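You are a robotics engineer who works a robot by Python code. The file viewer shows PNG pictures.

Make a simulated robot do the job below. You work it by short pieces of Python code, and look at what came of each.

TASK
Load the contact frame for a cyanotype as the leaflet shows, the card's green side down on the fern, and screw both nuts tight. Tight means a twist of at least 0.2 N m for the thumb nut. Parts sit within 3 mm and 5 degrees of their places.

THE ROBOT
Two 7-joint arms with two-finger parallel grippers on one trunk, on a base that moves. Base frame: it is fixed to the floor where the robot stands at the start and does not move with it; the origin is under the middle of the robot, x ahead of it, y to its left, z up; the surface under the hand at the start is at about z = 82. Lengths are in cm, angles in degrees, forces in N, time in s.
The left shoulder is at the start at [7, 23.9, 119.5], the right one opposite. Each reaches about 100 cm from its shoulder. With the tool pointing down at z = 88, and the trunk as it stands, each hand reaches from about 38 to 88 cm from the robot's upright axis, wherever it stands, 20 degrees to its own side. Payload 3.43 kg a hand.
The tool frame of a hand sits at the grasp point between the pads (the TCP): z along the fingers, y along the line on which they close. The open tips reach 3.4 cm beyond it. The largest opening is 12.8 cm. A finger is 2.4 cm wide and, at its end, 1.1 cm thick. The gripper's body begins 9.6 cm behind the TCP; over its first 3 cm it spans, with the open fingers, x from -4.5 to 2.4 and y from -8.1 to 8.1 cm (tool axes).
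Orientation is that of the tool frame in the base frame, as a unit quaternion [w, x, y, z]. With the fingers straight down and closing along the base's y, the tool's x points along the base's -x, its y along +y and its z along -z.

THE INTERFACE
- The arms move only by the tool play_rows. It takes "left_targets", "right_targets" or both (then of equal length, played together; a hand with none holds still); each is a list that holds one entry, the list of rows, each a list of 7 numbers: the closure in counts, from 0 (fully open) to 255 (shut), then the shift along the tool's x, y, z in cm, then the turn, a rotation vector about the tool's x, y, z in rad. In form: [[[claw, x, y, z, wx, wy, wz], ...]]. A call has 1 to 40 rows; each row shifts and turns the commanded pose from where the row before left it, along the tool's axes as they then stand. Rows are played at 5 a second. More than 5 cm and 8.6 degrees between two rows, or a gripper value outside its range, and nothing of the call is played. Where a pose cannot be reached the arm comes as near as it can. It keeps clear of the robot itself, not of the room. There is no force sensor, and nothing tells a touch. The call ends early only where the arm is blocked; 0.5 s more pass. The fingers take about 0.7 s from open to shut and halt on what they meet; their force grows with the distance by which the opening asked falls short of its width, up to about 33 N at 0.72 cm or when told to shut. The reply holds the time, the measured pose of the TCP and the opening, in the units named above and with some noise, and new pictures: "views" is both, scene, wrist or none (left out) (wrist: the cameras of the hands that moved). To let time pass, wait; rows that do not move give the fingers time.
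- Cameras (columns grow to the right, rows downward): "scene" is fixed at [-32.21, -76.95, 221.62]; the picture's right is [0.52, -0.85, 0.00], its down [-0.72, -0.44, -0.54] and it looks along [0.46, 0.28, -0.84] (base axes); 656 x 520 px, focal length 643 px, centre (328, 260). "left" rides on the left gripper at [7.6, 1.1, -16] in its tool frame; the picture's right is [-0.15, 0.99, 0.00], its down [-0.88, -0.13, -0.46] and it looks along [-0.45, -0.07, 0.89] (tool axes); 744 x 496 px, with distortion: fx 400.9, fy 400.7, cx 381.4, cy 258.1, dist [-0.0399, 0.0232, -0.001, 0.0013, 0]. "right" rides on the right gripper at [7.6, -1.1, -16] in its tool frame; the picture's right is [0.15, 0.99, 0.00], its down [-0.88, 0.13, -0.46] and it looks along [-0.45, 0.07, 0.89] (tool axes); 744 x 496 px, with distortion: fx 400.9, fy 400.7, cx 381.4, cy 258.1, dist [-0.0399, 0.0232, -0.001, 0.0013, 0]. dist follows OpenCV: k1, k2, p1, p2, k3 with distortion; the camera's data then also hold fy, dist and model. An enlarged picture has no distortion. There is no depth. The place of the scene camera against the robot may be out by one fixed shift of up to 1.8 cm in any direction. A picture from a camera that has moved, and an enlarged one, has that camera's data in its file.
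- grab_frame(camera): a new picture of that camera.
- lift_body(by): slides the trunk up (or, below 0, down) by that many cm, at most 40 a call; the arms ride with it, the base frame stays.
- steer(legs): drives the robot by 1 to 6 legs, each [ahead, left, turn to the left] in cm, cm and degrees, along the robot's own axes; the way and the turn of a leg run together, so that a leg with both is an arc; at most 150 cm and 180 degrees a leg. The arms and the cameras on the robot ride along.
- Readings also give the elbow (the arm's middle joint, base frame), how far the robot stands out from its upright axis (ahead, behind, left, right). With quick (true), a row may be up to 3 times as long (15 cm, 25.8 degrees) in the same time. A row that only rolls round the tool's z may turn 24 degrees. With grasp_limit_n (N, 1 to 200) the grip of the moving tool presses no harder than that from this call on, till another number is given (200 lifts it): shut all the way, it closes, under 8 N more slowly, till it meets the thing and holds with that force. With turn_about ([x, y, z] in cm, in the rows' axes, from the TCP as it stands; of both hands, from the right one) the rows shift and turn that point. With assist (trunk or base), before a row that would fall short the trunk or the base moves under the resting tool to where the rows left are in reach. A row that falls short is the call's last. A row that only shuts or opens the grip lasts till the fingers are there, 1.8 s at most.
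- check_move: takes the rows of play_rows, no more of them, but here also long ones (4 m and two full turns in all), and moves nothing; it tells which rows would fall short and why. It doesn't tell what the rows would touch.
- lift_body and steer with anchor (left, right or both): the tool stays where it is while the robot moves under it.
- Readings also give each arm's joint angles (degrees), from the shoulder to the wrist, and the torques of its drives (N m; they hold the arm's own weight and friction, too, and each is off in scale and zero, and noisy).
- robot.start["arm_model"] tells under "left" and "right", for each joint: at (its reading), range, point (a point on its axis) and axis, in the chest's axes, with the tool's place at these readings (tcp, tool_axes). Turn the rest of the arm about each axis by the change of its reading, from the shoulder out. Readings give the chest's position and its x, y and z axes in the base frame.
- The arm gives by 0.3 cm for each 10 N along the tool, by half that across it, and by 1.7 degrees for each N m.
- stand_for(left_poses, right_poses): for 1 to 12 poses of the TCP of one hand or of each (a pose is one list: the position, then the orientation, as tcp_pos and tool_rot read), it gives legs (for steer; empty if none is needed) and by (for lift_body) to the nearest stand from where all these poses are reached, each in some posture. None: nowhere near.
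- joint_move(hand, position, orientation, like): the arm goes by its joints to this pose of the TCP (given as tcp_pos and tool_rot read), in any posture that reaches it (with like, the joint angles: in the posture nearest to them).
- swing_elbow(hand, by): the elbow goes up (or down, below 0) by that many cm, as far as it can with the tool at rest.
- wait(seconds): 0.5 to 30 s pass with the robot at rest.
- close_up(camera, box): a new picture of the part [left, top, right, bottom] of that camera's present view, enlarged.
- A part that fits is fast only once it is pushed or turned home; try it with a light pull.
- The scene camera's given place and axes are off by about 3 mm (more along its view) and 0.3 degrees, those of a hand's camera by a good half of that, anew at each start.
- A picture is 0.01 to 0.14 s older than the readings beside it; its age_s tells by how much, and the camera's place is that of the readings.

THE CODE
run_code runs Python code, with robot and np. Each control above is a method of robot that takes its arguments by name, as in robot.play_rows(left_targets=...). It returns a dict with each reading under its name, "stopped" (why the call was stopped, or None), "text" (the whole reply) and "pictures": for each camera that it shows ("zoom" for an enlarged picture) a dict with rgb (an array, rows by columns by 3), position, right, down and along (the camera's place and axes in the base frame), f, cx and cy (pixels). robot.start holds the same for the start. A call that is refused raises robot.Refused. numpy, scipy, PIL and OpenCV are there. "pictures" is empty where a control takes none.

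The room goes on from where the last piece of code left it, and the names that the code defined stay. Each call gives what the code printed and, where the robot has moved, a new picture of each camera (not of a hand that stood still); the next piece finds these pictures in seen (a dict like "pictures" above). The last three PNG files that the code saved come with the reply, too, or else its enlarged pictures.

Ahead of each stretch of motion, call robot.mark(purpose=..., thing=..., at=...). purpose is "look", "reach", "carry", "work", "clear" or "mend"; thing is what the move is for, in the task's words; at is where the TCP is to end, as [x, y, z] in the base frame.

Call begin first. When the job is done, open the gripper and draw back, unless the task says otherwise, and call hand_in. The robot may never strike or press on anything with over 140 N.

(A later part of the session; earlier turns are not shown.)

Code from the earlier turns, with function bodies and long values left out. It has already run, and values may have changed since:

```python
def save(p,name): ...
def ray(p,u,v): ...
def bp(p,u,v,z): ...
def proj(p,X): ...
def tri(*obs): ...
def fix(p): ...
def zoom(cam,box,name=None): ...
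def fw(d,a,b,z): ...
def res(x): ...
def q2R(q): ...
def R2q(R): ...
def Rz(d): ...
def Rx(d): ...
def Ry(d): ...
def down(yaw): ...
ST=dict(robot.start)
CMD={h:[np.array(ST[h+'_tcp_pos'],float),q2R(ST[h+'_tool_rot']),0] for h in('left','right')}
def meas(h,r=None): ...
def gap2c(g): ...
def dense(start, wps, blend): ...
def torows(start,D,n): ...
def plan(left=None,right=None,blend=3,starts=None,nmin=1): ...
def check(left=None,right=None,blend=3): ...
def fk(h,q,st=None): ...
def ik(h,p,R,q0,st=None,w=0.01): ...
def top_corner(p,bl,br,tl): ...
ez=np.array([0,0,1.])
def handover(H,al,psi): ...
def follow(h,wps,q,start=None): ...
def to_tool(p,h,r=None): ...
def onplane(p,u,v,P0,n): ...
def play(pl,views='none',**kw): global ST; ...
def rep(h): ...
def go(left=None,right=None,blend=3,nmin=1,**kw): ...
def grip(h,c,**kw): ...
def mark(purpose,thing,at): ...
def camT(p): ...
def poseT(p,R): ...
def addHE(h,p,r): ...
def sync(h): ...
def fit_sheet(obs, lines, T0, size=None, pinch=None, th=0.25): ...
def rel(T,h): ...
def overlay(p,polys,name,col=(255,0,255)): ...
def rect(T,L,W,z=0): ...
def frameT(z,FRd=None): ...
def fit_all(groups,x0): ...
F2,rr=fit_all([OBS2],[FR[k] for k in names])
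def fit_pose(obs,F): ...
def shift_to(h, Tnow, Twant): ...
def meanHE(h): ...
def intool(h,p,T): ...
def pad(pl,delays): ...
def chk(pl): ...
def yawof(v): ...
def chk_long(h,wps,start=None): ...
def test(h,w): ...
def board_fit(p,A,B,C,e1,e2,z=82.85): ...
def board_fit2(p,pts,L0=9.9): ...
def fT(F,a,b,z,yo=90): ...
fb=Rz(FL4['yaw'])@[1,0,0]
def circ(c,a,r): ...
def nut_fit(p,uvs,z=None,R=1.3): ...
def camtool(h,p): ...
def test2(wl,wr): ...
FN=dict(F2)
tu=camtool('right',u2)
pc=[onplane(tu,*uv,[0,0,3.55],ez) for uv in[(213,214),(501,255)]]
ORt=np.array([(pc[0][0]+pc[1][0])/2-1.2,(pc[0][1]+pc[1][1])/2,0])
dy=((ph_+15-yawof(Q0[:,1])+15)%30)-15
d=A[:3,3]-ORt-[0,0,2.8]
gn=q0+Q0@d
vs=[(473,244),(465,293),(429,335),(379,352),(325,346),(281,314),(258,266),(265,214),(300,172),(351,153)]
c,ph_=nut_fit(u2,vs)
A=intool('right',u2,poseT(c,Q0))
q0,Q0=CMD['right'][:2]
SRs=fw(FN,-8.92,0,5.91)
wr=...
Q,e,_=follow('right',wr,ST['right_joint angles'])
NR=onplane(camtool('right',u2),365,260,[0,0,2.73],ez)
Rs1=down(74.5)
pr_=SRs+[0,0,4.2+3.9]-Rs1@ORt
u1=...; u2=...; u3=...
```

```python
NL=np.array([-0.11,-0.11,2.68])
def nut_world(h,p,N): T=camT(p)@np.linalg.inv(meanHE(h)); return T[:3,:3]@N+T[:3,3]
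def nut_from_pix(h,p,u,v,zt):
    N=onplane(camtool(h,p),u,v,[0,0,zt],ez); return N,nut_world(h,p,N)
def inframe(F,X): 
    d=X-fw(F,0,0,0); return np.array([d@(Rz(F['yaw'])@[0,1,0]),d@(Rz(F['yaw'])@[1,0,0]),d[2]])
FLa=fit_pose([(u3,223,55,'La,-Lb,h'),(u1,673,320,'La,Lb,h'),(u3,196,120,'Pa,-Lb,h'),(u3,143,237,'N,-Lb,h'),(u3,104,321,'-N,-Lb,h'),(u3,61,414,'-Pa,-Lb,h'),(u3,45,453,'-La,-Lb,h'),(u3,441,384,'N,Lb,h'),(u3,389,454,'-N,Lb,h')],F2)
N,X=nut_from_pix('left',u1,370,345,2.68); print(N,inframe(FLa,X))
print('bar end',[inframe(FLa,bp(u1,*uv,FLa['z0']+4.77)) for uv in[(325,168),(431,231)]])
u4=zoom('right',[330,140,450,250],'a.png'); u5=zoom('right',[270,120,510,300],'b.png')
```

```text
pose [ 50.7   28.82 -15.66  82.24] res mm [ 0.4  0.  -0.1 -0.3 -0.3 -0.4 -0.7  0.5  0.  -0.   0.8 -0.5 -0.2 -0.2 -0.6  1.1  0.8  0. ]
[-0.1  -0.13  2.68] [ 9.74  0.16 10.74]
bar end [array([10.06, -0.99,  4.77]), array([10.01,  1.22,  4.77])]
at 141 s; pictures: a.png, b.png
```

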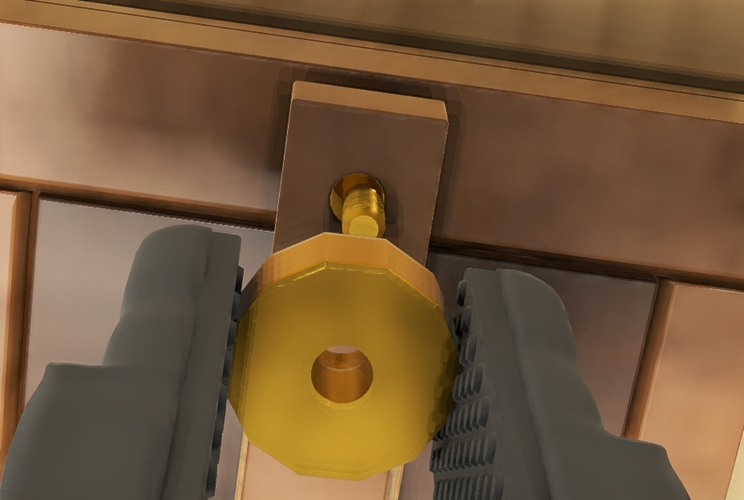

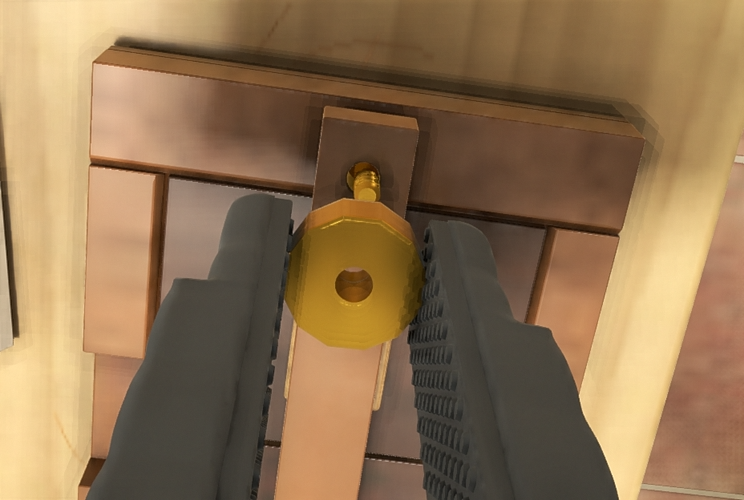

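```python
FRa=fit_pose([(u5,93,63,'-La,Lb,h'),(u5,645,138,'-La,-Lb,h'),(u5,89,164,'-Pa,Lb,h'),(u5,619,236,'-Pa,-Lb,h'),(u5,84,351,'-N,Lb,h'),(u4,363,227,'-Sa,0,hs')],F2)
N,XR=nut_from_pix('right',u4,342,375,2.73); print(N,inframe(FRa,XR),'stud tip',inframe(FRa,bp(u4,363,227,FRa['z0']+5.91)))
NR=N
sync('left');sync('right')
dl=fw(FLa,8.91,0,7.45)-X; dr=fw(FRa,-8.91,0,7.45)-XR; print(dl,dr)
p0,R0=CMD['left'][:2]; q0,Q0=CMD['right'][:2]
pl_=plan(left=[(p0+dl+[0,0,1.2],R0,255,1.5),(p0+dl,R0,255,0.8)],right=[(q0+dr+[0,0,1.2],Q0,255,1.5),(q0+dr,Q0,255,0.8)],blend=0.6)
if chk(pl_):
    mark('carry','thumb nuts',p0+dl)
    r=play(pl_,views='wrist')
    u3=zoom('left',[170,80,560,370],'a.png'); u5=zoom('right',[250,120,530,340],'b.png'); s3=zoom('scene',[125,105,205,175],'c.png'); addHE('left',u3,ST); addHE('right',u5,ST)
```

```text
pose [ 50.56  29.03 -15.2   82.03] res mm [ 0.1 -0.4 -0.2  0.2  0.2 -0.1  0.  -0.2 -0.1  0.6  0.  -0.1]
[ 0.15 -0.01  2.73] [-8.87  0.28 11.38] stud tip [-8.91 -0.    5.91]
[-0.38 -0.75 -3.29] [-0.28  0.03 -3.93]
4 every row is in reach
left t 143.2 pos [53.42 37.34 92.49] err [ 0.11 -0.2   0.13] rot err [-0.16 -0.03 -0.16] gap 2.36 
   q [84.7, 63.6, -88.7, 113.8, -93.6, 87.5, 163.1] tau [18.59, 2.78, 5.32, 2.39, -0.2, -0.08, 0.24]
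right t 143.2 pos [48.52 20.53 92.21] err [-0.02 -0.03  0.04] rot err [-0.16  0.02 -0.19] gap 2.39 
   q [84.6, -9.6, -89.9, 86.8, -95.6, 90.7, -157.9] tau [26.18, -2.48, 7.31, -0.37, 0.0, -0.02, -0.12]
at 143 s; pictures: scene, right, left, a.png, b.png, c.png
```

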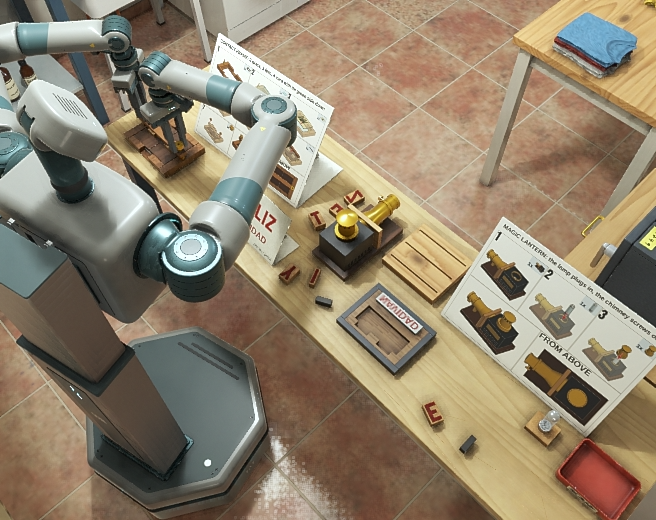

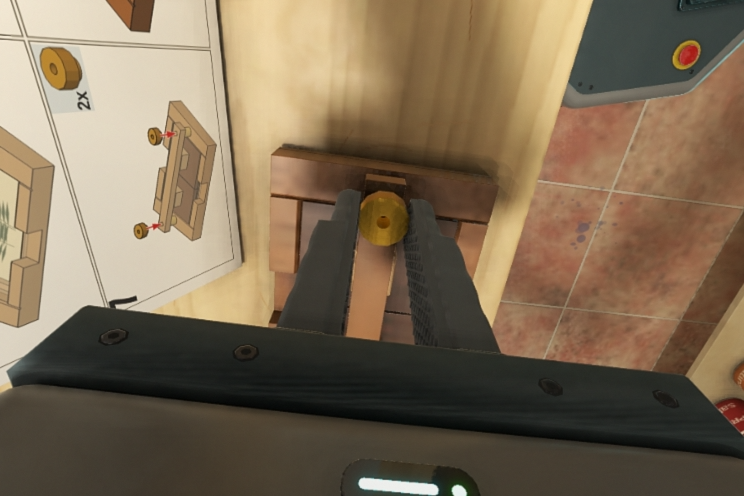

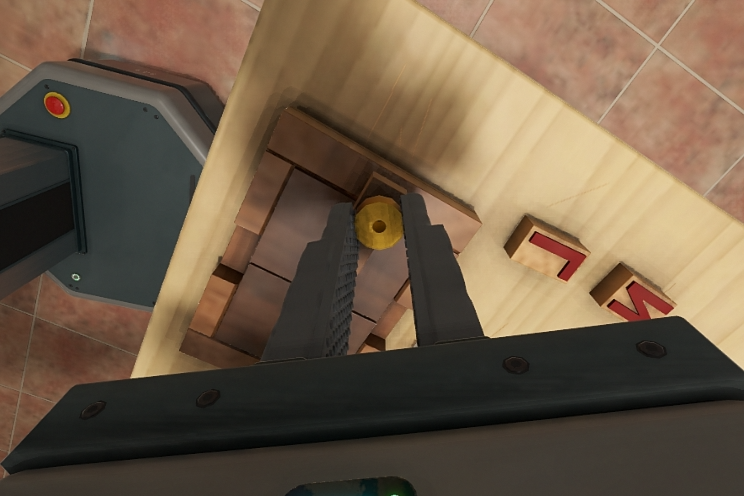

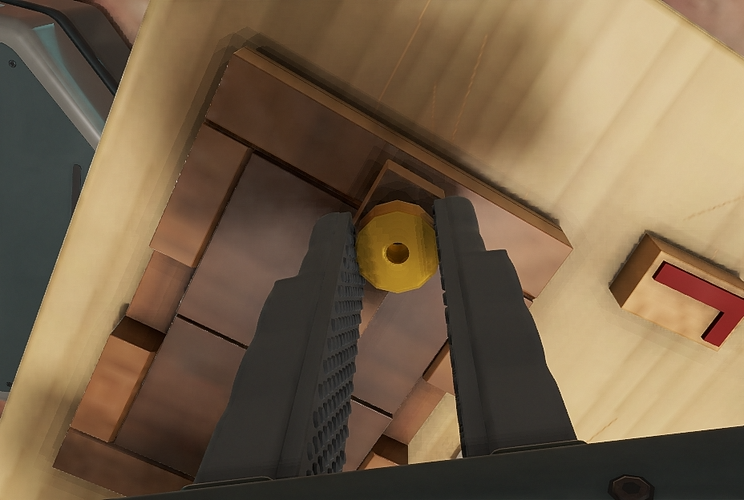

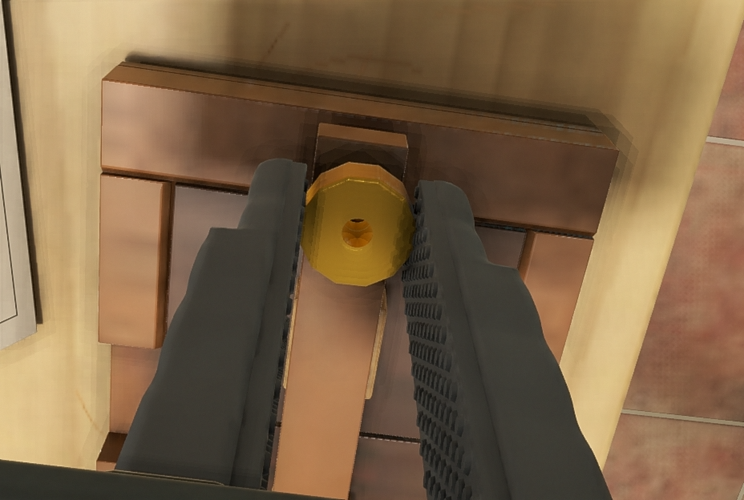

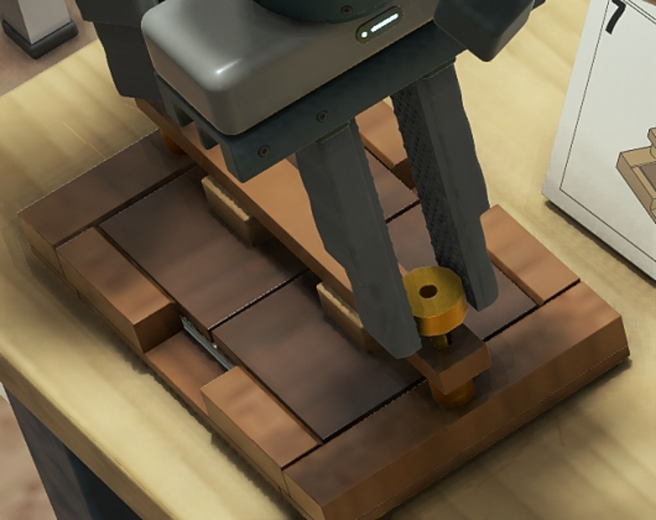

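```python
FLa=fit_pose([(u3,234,54,'La,-Lb,h'),(u3,572,248,'La,Lb,h'),(u3,204,122,'Pa,-Lb,h'),(u3,535,299,'Pa,Lb,h'),(u3,149,246,'N,-Lb,h'),(u3,111,333,'-N,-Lb,h'),(u3,69,427,'-Pa,-Lb,h'),(u3,53,467,'-La,-Lb,h')],F2)
N,X=nut_from_pix('left',u3,397,253,2.68); print(N,inframe(FLa,X)); X=nut_world('left',u3,NL); print(inframe(FLa,X))
FRa=fit_pose([(u5,102,81,'-La,Lb,h'),(u5,618,150,'-La,-Lb,h'),(u5,100,173,'-Pa,Lb,h'),(u5,594,238,'-Pa,-Lb,h'),(u5,98,342,'-N,Lb,h'),(u5,96,461,'N,Lb,h')],F2)
N,XR=nut_from_pix('right',u5,357,233,2.73); print(N,inframe(FRa,XR)); XR=nut_world('right',u5,NR); print(inframe(FRa,XR))
for dz in(0,0.01):
    try:
        r=robot.check_move(left_targets=[[[255,0,0,dz,0,0,np.radians(23.5)]]*14]); print(dz,r['text'])
    except robot.Refused as e: print(dz,'refused',e)
r=robot.check_move(right_targets=[[[255,0,0,0,0,0,np.radians(23)]]*14]); print(r['text'])
```

```text
pose [ 50.7   28.76 -15.5   82.21] res mm [-0.1 -0.4  0.4 -0.2 -0.1 -0.2 -0.6  0.6 -0.1  0.5  0.1 -0.   0.6 -0.1 -0.2 -0.1]
[-0.09 -0.16  2.68] [8.66 0.2  7.54]
[8.68 0.25 7.54]
pose [ 50.57  29.17 -15.32  82.14] res mm [-0.1 -0.6  0.   0.1  0.1  0.1 -0.2  0.   0.   0.7  0.2 -0.4]
[0.15 0.   2.73] [-8.92  0.05  7.4 ]
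[-8.93  0.06  7.4 ]
0 every row is in reach
0.01 every row is in reach
every row is in reach
at 143 s; pictures: scene
```

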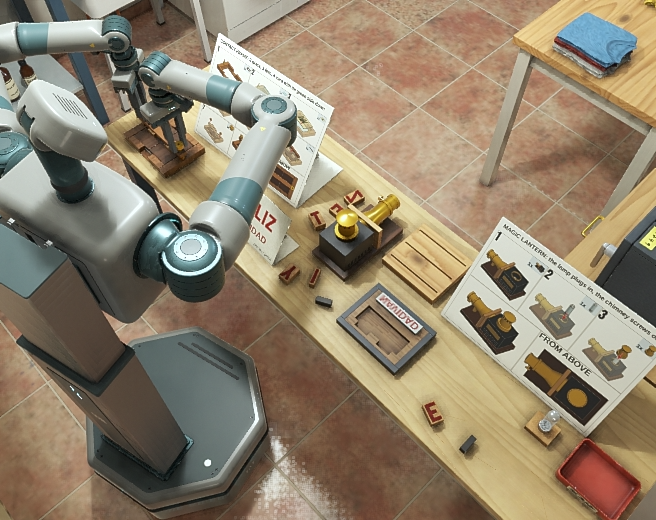

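```python
sync('left'); p0,R0=CMD['left'][:2]
dl=fw(FLa,8.91,0,7.24)-(X+nut_from_pix('left',u3,397,253,2.68)[1])/2; dl[:2]*=0.85; print(dl)
mark('carry','thumb nut',p0+dl-[0,0,0.5])
r=go(left=[(p0+dl,R0,255,0.3)],views='wrist')
u3=zoom('left',[170,80,560,370],'a.png'); u1=zoom('left',[300,150,460,280],'b.png')
```

```text
[-0.13  0.25 -0.3 ]
left t 143.7 pos [53.21 37.12 92.36] err [-0.08 -0.47  0.17] rot err [-0.16 -0.03 -0.16] gap 2.36 
   q [84.5, 63.7, -88.8, 113.9, -93.8, 87.4, 163.2] tau [16.73, 3.94, 4.98, 2.15, -0.26, 0.15, 0.25]
at 144 s; pictures: scene, a.png, b.png
```

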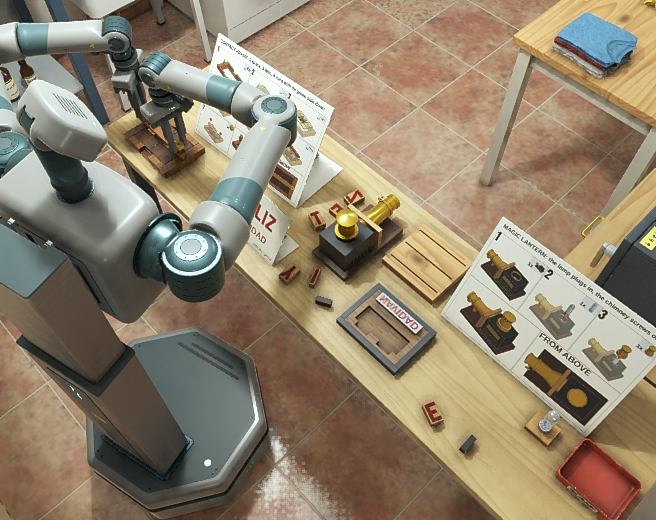

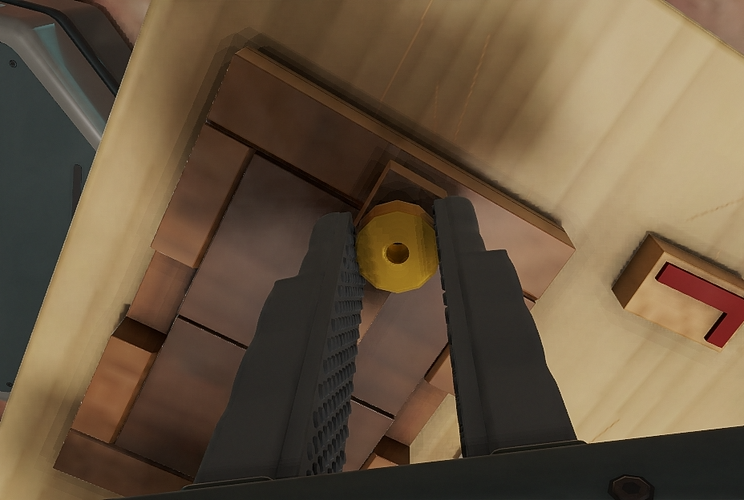

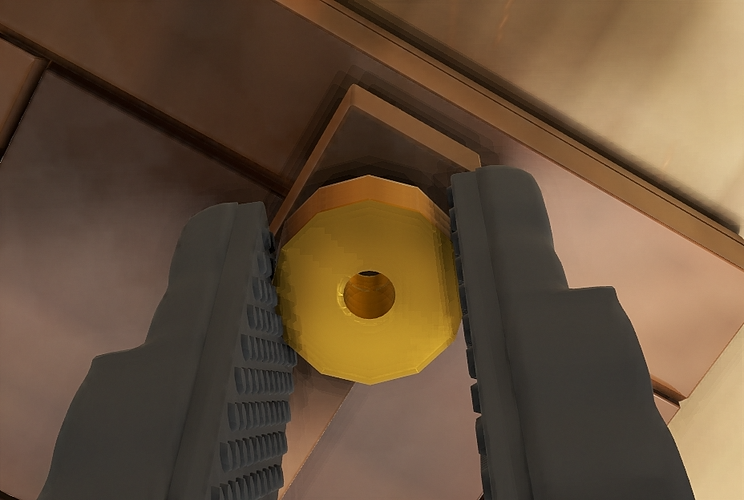

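```python
r=robot.wait(seconds=0.5); ST=r; rep('left'); rep('right')
u3b=zoom('left',[170,80,560,370],'a.png'); u1b=zoom('left',[345,190,415,255],'b.png')
print(u3['position'],u3b['position'])
rr=zoom('right',[300,230,460,345],'c.png')
```

```text
left t 144.2 pos [53.18 37.15 92.36] err [-0.11 -0.44  0.17] rot err [-0.41 -0.   -0.16] gap 2.36 
   q [84.5, 63.8, -88.7, 114.0, -93.8, 87.3, 163.1] tau [16.46, 4.15, 4.16, 1.47, -0.07, 0.3, 0.16]
right t 144.2 pos [48.52 20.52 92.22] err [-0.02 -0.04  0.05] rot err [ 0.    0.   -0.19] gap 2.39 
   q [84.6, -9.6, -89.9, 86.7, -95.6, 90.7, -157.9] tau [25.8, -3.21, 7.39, -0.49, 0.09, -0.02, -0.16]
[ 51.4   44.78 108.17] [ 51.35  44.82 108.16]
at 144 s; pictures: scene, a.png, b.png, c.png
```

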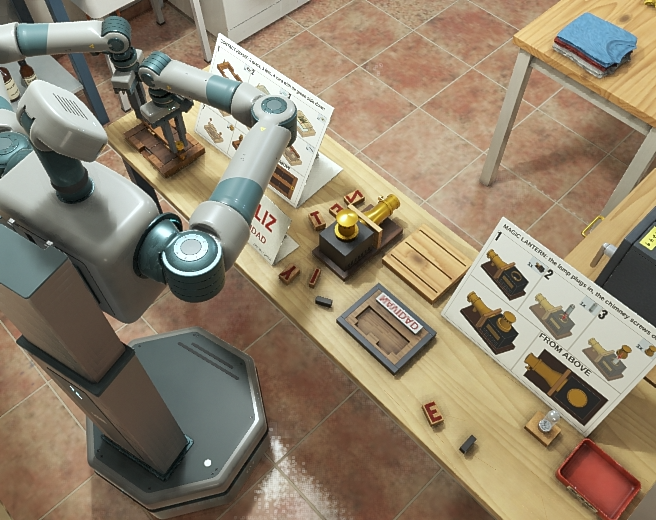

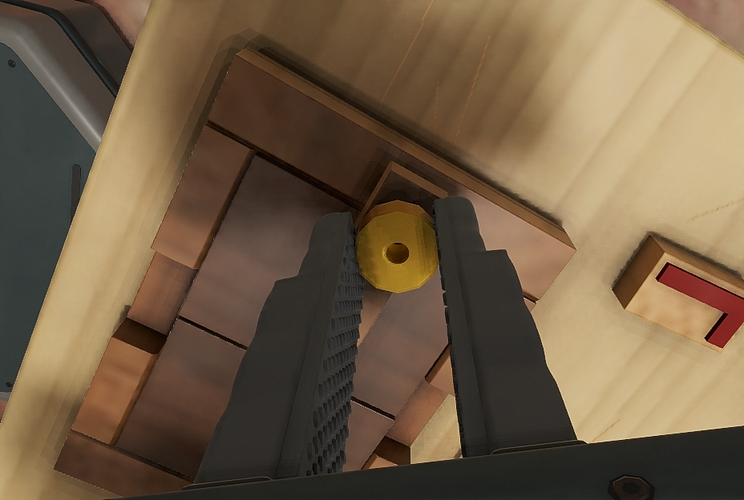

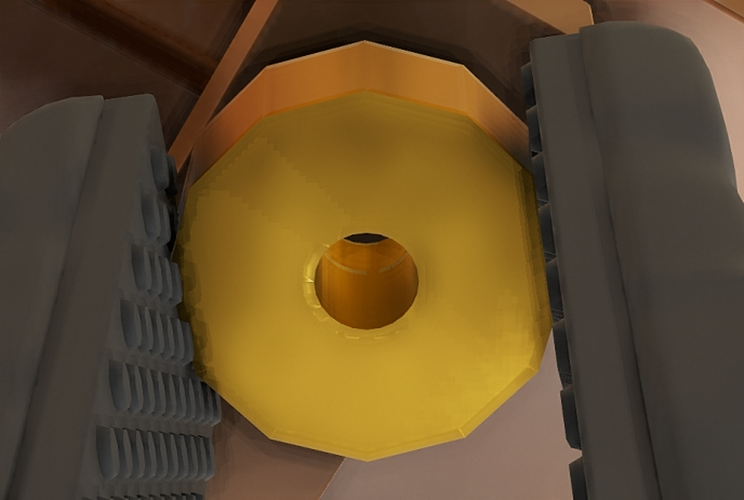

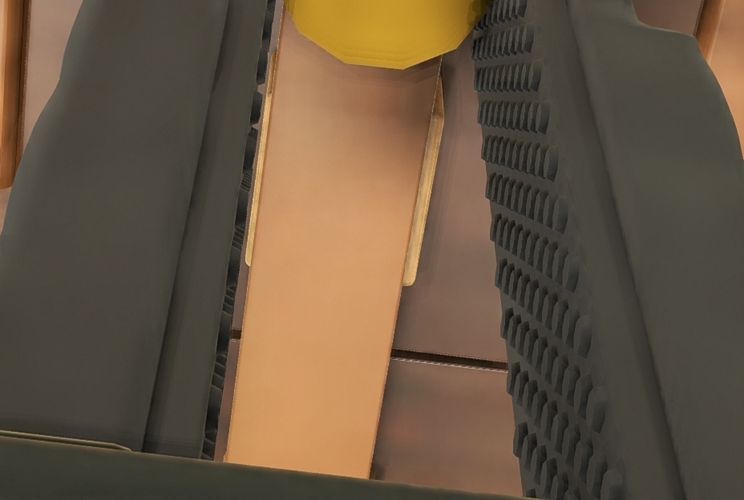

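```python
p0,R0=CMD['left'][:2]
mark('mend','thumb nut',p0+[0,0,0.36])
rows=[[255,0,0,-0.36,0,0,0],[255,0,0,0,0,0,0],[255,0,0,0,0,0,0]]
r=play({'left':(rows,[[p0+[0,0,0.36],R0,255]]*3)},views='wrist')
u3=zoom('left',[170,80,560,370],'a.png')
```

```text
left t 144.9 pos [53.08 37.4  92.59] err [-0.21 -0.19  0.04] rot err [-0.35  0.09 -0.16] gap 2.36 
   q [84.6, 64.0, -88.7, 114.2, -93.6, 87.6, 163.2] tau [19.08, 2.31, 5.31, 2.31, -0.11, -0.02, 0.25]
at 145 s; pictures: scene, a.png
```

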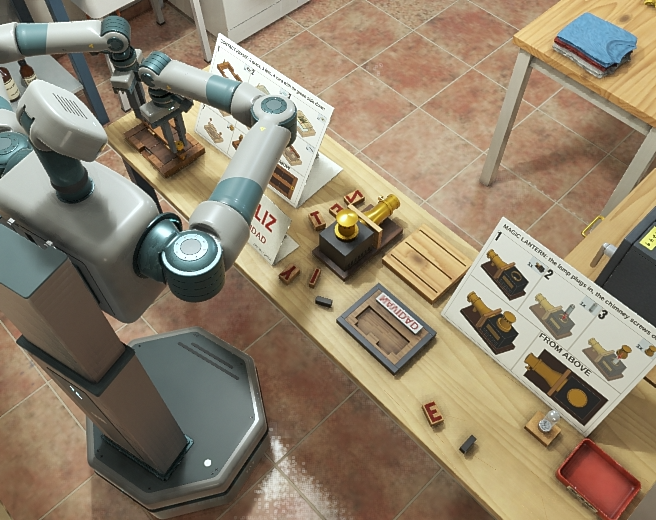

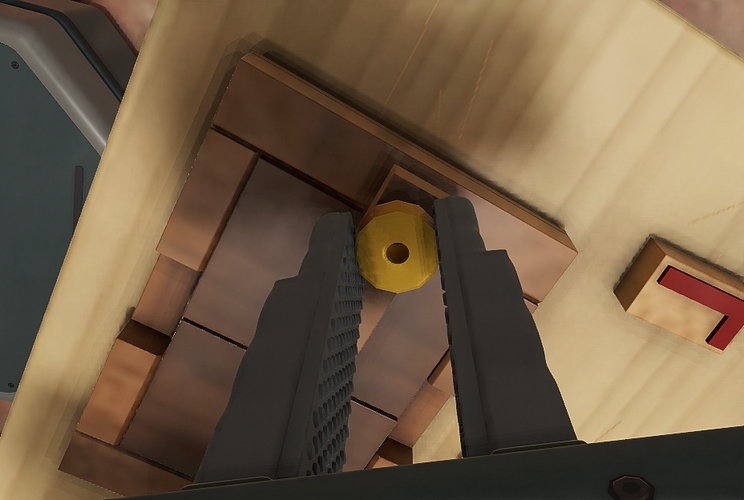

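```python
FLa=fit_pose([(u3,241,60,'La,-Lb,h'),(u3,577,253,'La,Lb,h'),(u3,212,128,'Pa,-Lb,h'),(u3,540,303,'Pa,Lb,h'),(u3,156,251,'N,-Lb,h'),(u3,117,337,'-N,-Lb,h'),(u3,76,431,'-Pa,-Lb,h'),(u3,59,470,'-La,-Lb,h')],F2)
N,X=nut_from_pix('left',u1b,366,281,2.68); NL=N; X=nut_world('left',u3,NL); print(NL,inframe(FLa,X))
```

```text
pose [ 50.7   28.82 -15.45  82.28] res mm [ 0.  -0.3  0.5 -0.3 -0.4 -0.3 -0.6  0.7 -0.2  0.4  0.4  0.   0.3 -0.4 -0.   0.1]
[-0.1  -0.15  2.68] [ 8.73 -0.07  7.55]
at 145 s; pictures: none, as the robot has not moved
```

```python
def rel_rows(h,steps,claw=None,**kw):
    # steps: list of (world shift, roll deg cw, claw)
    p,R,c=CMD[h];rows=[];poses=[]
    for s in steps:
        d=np.array(s[0],float);a=s[1] if len(s)>1 else 0;c=s[2] if len(s)>2 and s[2] is not None else c
        rows.append([round(c)]+[float(x) for x in R.T@d]+[0,0,float(np.radians(a))]);p=p+d;R=R@Rz(a);poses.append([p,R,c])
    return {h:(rows,poses)}
Z=np.zeros(3)
sync('left')
dl=fw(FLa,8.91,0,7.55)-X
mark('carry','thumb nut',CMD['left'][0]+dl-[0,0,0.45])
r=play(rel_rows('left',[(dl,),(Z,),(Z,),([0,0,-0.15],),([0,0,-0.15],),([0,0,-0.15],),(Z,),(Z,)]),views='wrist')
u3=zoom('left',[170,80,560,370],'a.png'); u1b=zoom('left',[345,190,415,255],'b.png')
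```

```text
left t 146.6 pos [53.29 37.54 92.27] err [ 0.1  -0.02  0.13] rot err [-0.35  0.09 -0.16] gap 2.36 
   q [84.3, 64.0, -88.7, 113.8, -93.9, 87.3, 162.8] tau [18.25, 3.07, 5.18, 2.06, -0.23, -0.16, 0.24]
at 147 s; pictures: scene, left, a.png, b.png
```

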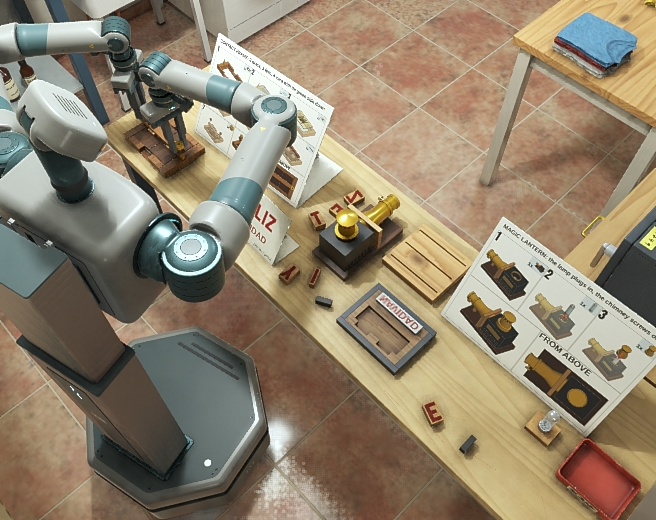

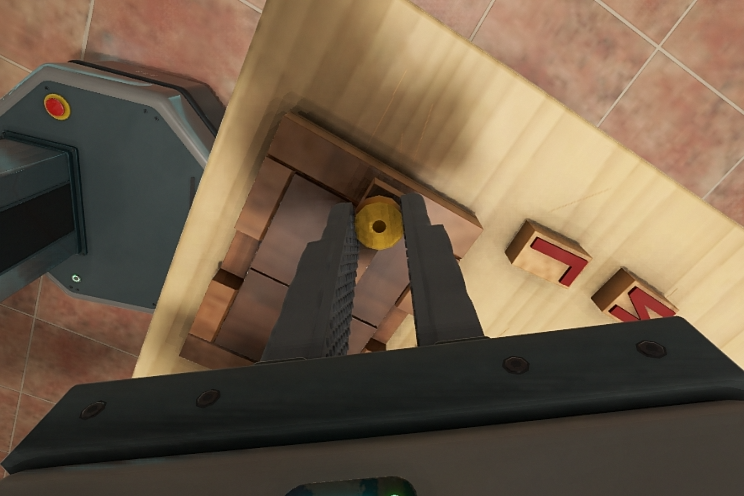

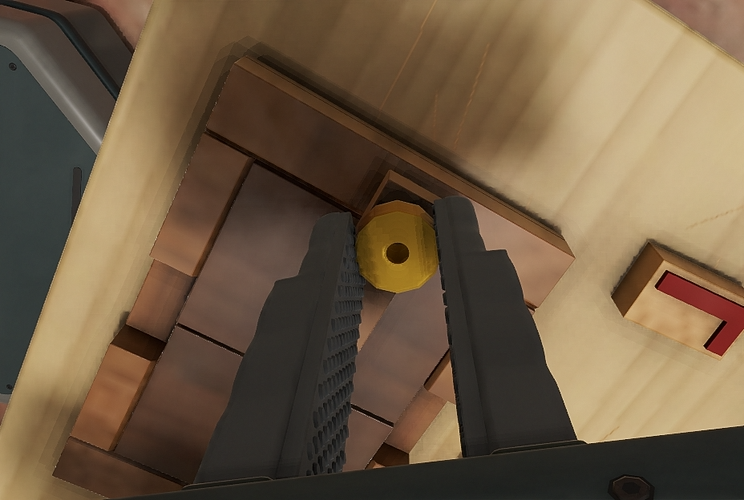

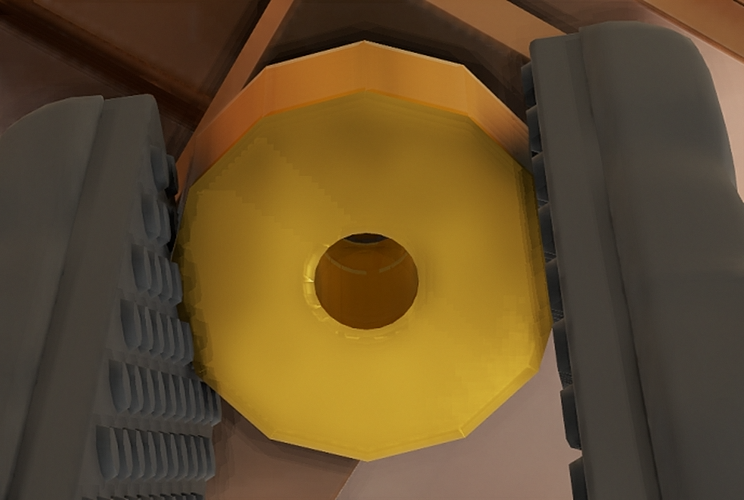

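```python
FLa=fit_pose([(u3,235,62,'La,-Lb,h'),(u3,575,257,'La,Lb,h'),(u3,205,130,'Pa,-Lb,h'),(u3,538,309,'Pa,Lb,h'),(u3,149,255,'N,-Lb,h'),(u3,110,342,'-N,-Lb,h'),(u3,68,436,'-Pa,-Lb,h'),(u3,52,476,'-La,-Lb,h')],F2)
X=nut_world('left',u3,NL); print(inframe(FLa,X))
```

```text
pose [ 50.83  28.94 -15.65  82.38] res mm [-0.1 -0.3  0.6 -0.1 -0.2 -0.  -0.6  0.3 -0.1  0.4  0.3 -0.1  0.5 -0.1 -0.3 -0. ]
[8.81 0.04 7.18]
at 147 s; pictures: none, as the robot has not moved
```

```python
def stroke(h,deg,sink,pre=0):
    n=int(np.ceil(abs(deg)/23.5))+1; w=np.ones(n); w[0]=w[-1]=0.55; w=w/w.sum()
    while (abs(deg)*w).max()>23.8: n+=1; w=np.ones(n); w[0]=w[-1]=0.55; w=w/w.sum()
    return ([([0,0,-pre],)] if pre else [])+[([0,0,-sink*x],deg*x) for x in w]
mark('work','thumb nut',CMD['left'][0]-[0,0,0.3])
try:
    r=play(rel_rows('left',stroke('left',324,0.12,pre=0.15)),views='wrist')
except robot.Refused as e:
    print('refused',e)
u3=zoom('left',[170,60,590,370],'a.png'); u1b=zoom('left',[345,190,415,255],'b.png')
```

```text
left t 150.4 pos [53.39 37.44 91.76] err [ 0.2  -0.12 -0.11] rot err [0.03 0.11 0.26] gap 2.36 
   q [89.5, 63.7, -95.1, 113.8, -92.7, 85.0, -160.4] tau [20.55, 0.3, 6.5, 1.91, -0.12, -0.22, 0.17]
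at 150 s; pictures: scene, left, a.png, b.png
```

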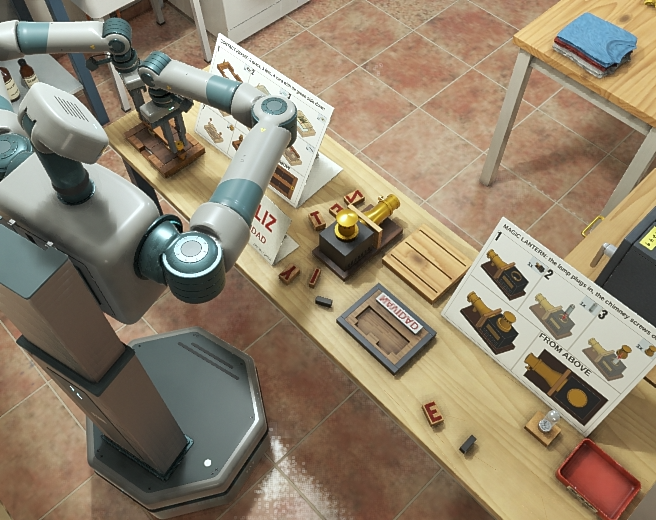

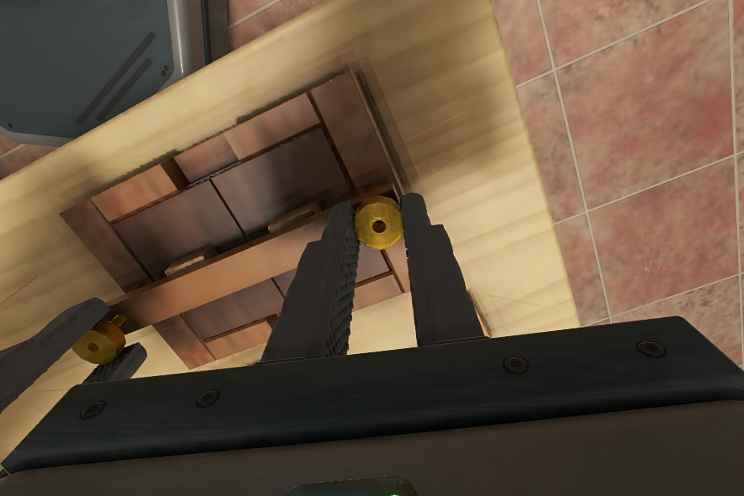

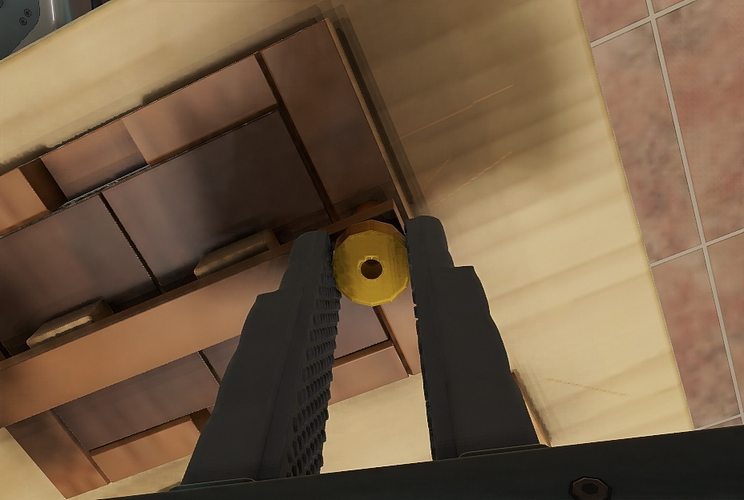

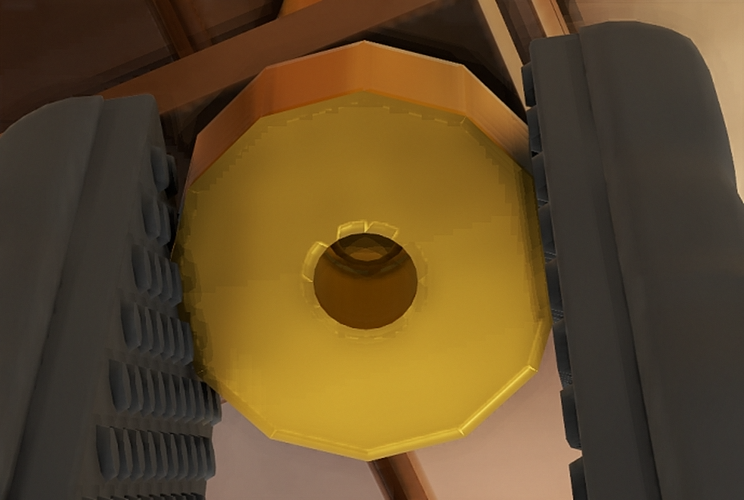

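```python
L1=seen['left']
FLb=fit_pose([(u3,325,19,'La,-Lb,h'),(u3,256,52,'Pa,-Lb,h'),(u3,121,117,'N,-Lb,h'),(u3,414,374,'La,Lb,h'),(L1,59,213,'-La,-Lb,h'),(L1,188,369,'-La,Lb,h'),(L1,90,199,'-Pa,-Lb,h')],F2)
X=nut_world('left',u3,NL); print(inframe(FLb,X))
a=zoom('left',[50,280,170,370],'a.png'); u5=zoom('right',[250,120,530,340],'b.png'); s3=zoom('scene',[125,105,205,175],'c.png')
```

```text
pose [ 50.76  28.33 -17.16  81.61] res mm [-3.   5.6 -2.5  4.6 -1.9  2.9 15.5 -6.7 -1.2 -1.6 -4.6 -2.9 -0.6 -1.9]
[ 9.5  -0.21  7.43]
at 150 s; pictures: a.png, b.png, c.png
```

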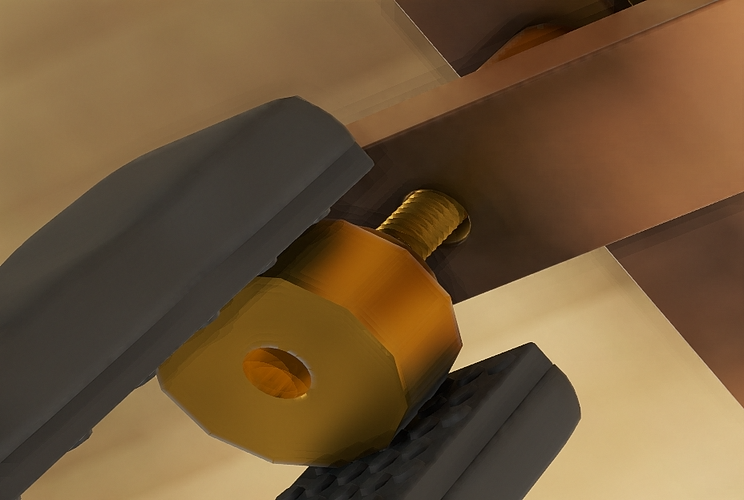

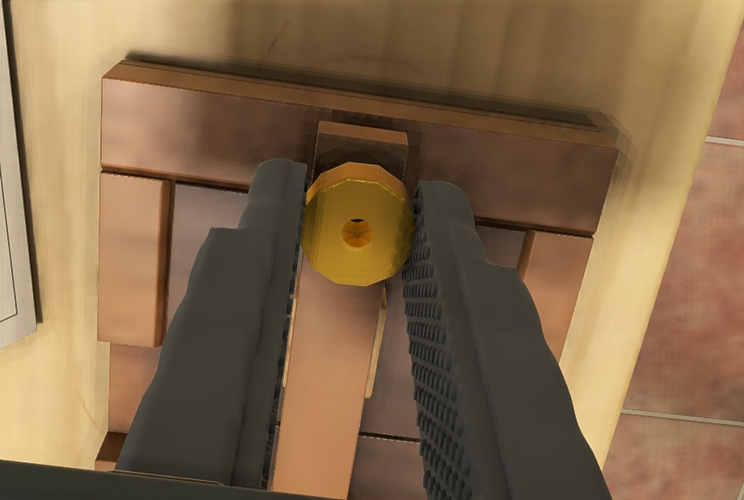

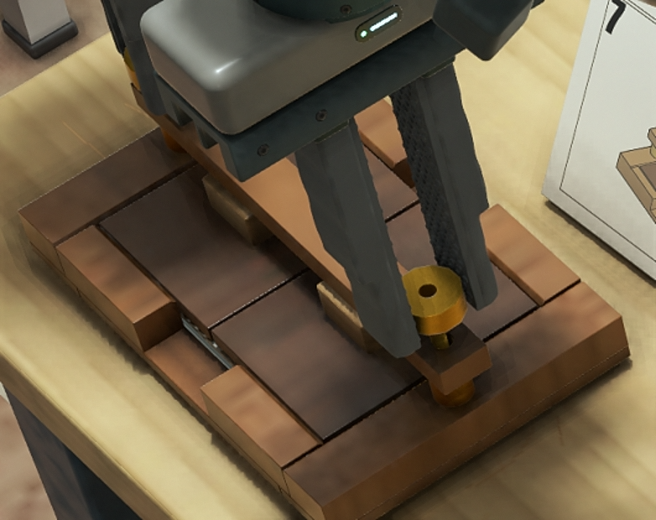

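```python
FLb=fit_pose([(u3,325,19,'La,-Lb,h'),(u3,256,52,'Pa,-Lb,h'),(u3,121,117,'N,-Lb,h'),(u3,414,374,'Pa,Lb,h'),(L1,59,213,'-La,-Lb,h'),(L1,188,369,'-La,Lb,h'),(L1,90,199,'-Pa,-Lb,h')],F2)
X=nut_world('left',u3,NL); print(inframe(FLb,X))
a=zoom('left',[75,295,145,350],'a.png')
for dz in(0,):
    r=robot.check_move(right_targets=[[[255,0,0,0,0,0,np.radians(23)]]*14]); print(r['text'])
```

```text
pose [ 50.88  29.02 -15.88  82.25] res mm [ 0.5 -0.3  0.3 -0.1 -0.2  0.2 -1.6  0.3 -0.5  0.4  1.2  0.5  0.2 -0.9]
[8.8  0.08 6.79]
every row is in reach
at 150 s; pictures: scene, a.png
```

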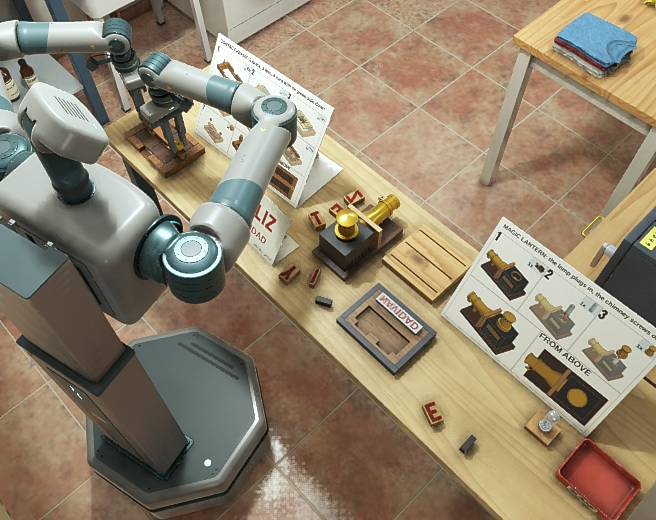

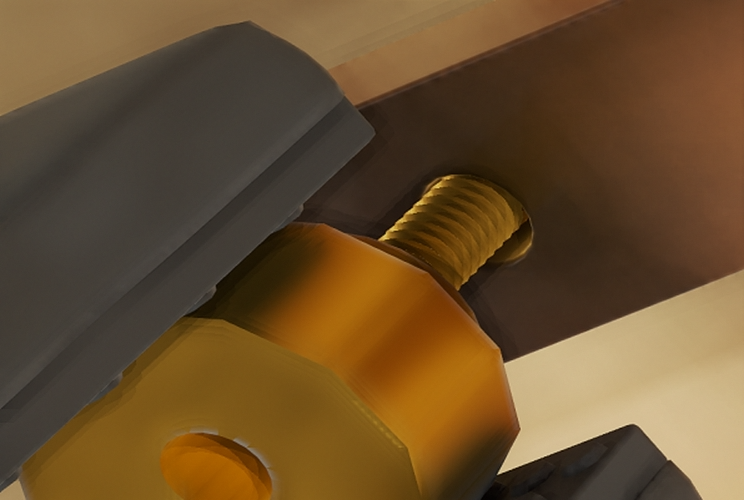

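```python
sync('right')
mark('carry','thumb nut',CMD['right'][0]-[0,0,0.33])
r=play(rel_rows('right',[([0,0,-0.16]-0.03*fb,),([0,0,-0.17],),(Z,)]),views='wrist')
a0=zoom('left',[75,295,145,350],'a.png')
tau0=ST['right_joint torques']
```

```text
right t 151.1 pos [48.47 20.55 91.82] err [-0.02 -0.01 -0.08] rot err [ 0.    0.   -0.19] gap 2.39 
   q [84.7, -9.6, -89.6, 86.9, -95.5, 90.9, -157.8] tau [25.64, -1.84, 7.11, -0.37, -0.13, 0.01, -0.16]
at 151 s; pictures: scene, right, a.png
```

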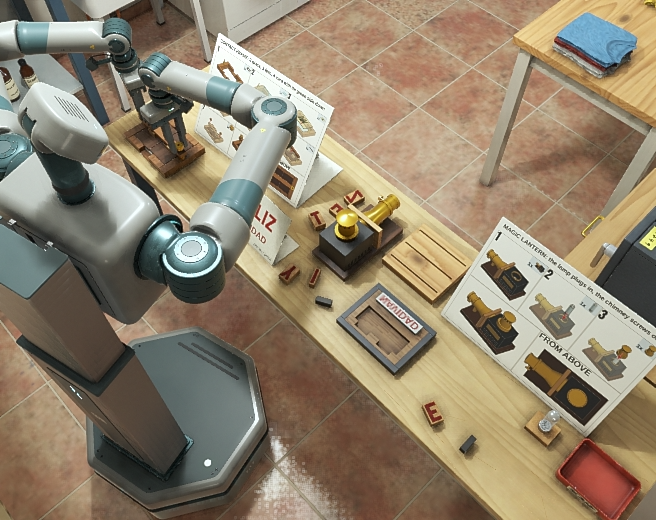

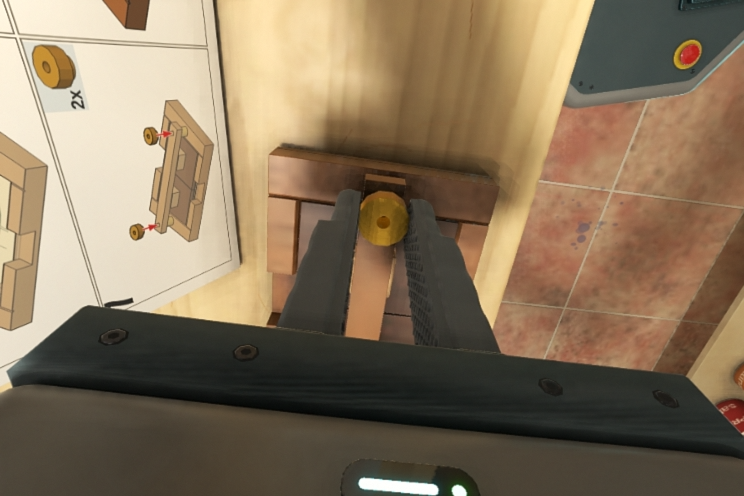

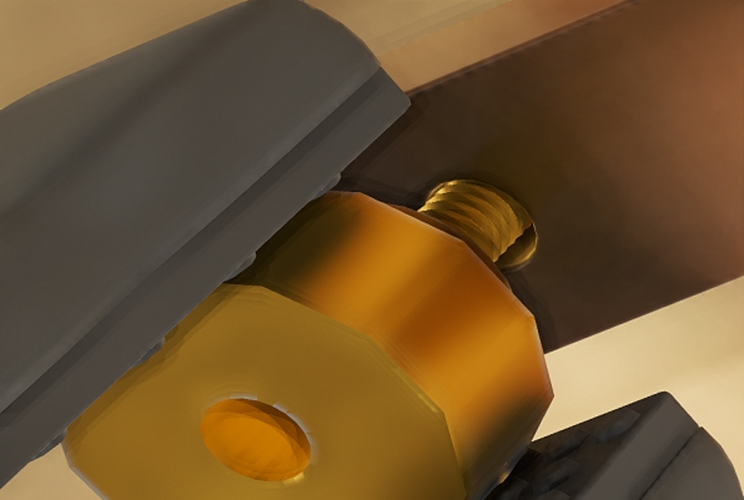

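```python
r=play(rel_rows('right',[([0,0,-0.15],),([0,0,-0.13],),(Z,),(Z,)]),views='wrist')
a1=zoom('left',[75,295,145,350],'a.png'); rep('left')
```

```text
right t 152.0 pos [48.58 20.52 91.47] err [ 0.09 -0.04 -0.15] rot err [ 0.    0.   -0.19] gap 2.36 
   q [84.5, -9.5, -89.9, 86.9, -95.7, 90.6, -157.8] tau [25.39, -0.69, 7.17, -0.16, -0.04, 0.31, -0.12]
left t 152.0 pos [53.34 37.44 91.71] err [ 0.15 -0.12 -0.16] rot err [-0.08  0.14  0.26] gap 2.36 
   q [89.4, 63.7, -95.1, 113.9, -92.6, 84.9, -160.4] tau [20.1, 1.29, 5.92, 2.28, -0.17, -0.13, 0.17]
at 152 s; pictures: scene, right, a.png
```

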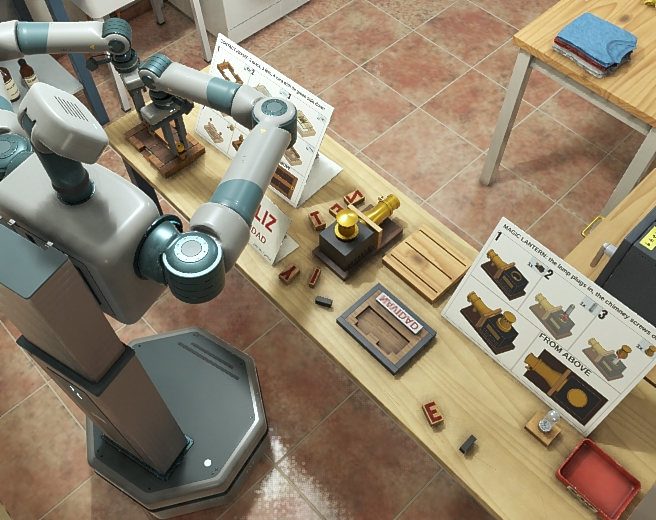

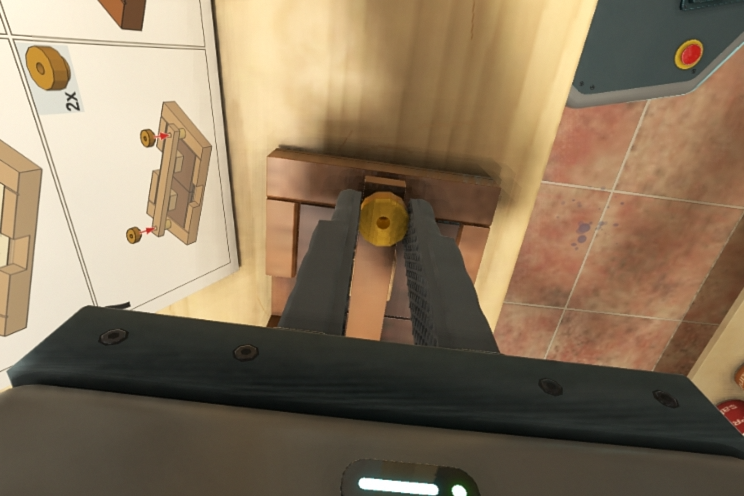

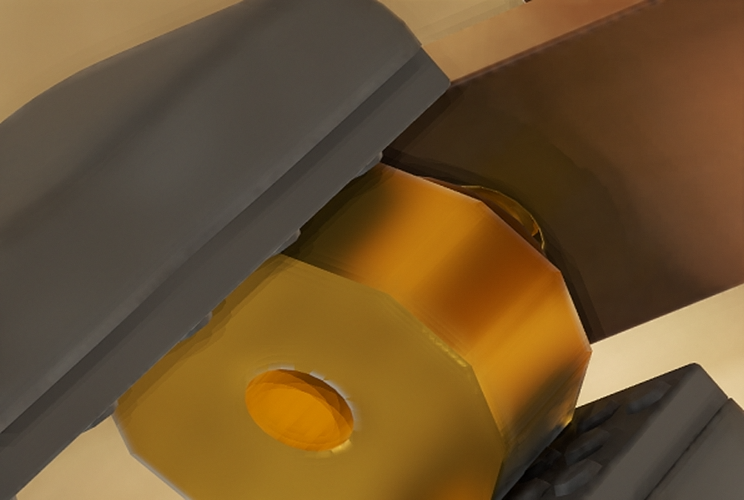

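```python
mark('work','thumb nut',CMD['right'][0]-[0,0,0.25])
r=play(rel_rows('right',stroke('right',160,0.07,pre=0.1)),views='wrist',grasp_limit_n=10)
a2=zoom('left',[75,295,145,350],'a.png'); b2=zoom('right',[350,185,420,250],'b.png'); rep('left')
```

```text
right t 154.4 pos [48.39 20.35 91.33] err [-0.1  -0.21 -0.12] rot err [-0.4  -0.1  -0.77] gap 2.38 
   q [79.2, -9.8, -83.7, 86.9, -101.4, 97.7, 1.6] tau [25.5, -5.24, 7.65, 0.26, -0.41, -1.04, -0.07]
left t 154.4 pos [53.31 37.64 91.7 ] err [ 0.12  0.08 -0.17] rot err [0.03 0.11 0.37] gap 2.36 
   q [89.7, 63.8, -94.9, 113.8, -92.4, 85.3, -160.5] tau [20.46, -1.22, 6.24, 3.02, 0.76, -0.54, 0.19]
at 154 s; pictures: scene, right, a.png, b.png
```

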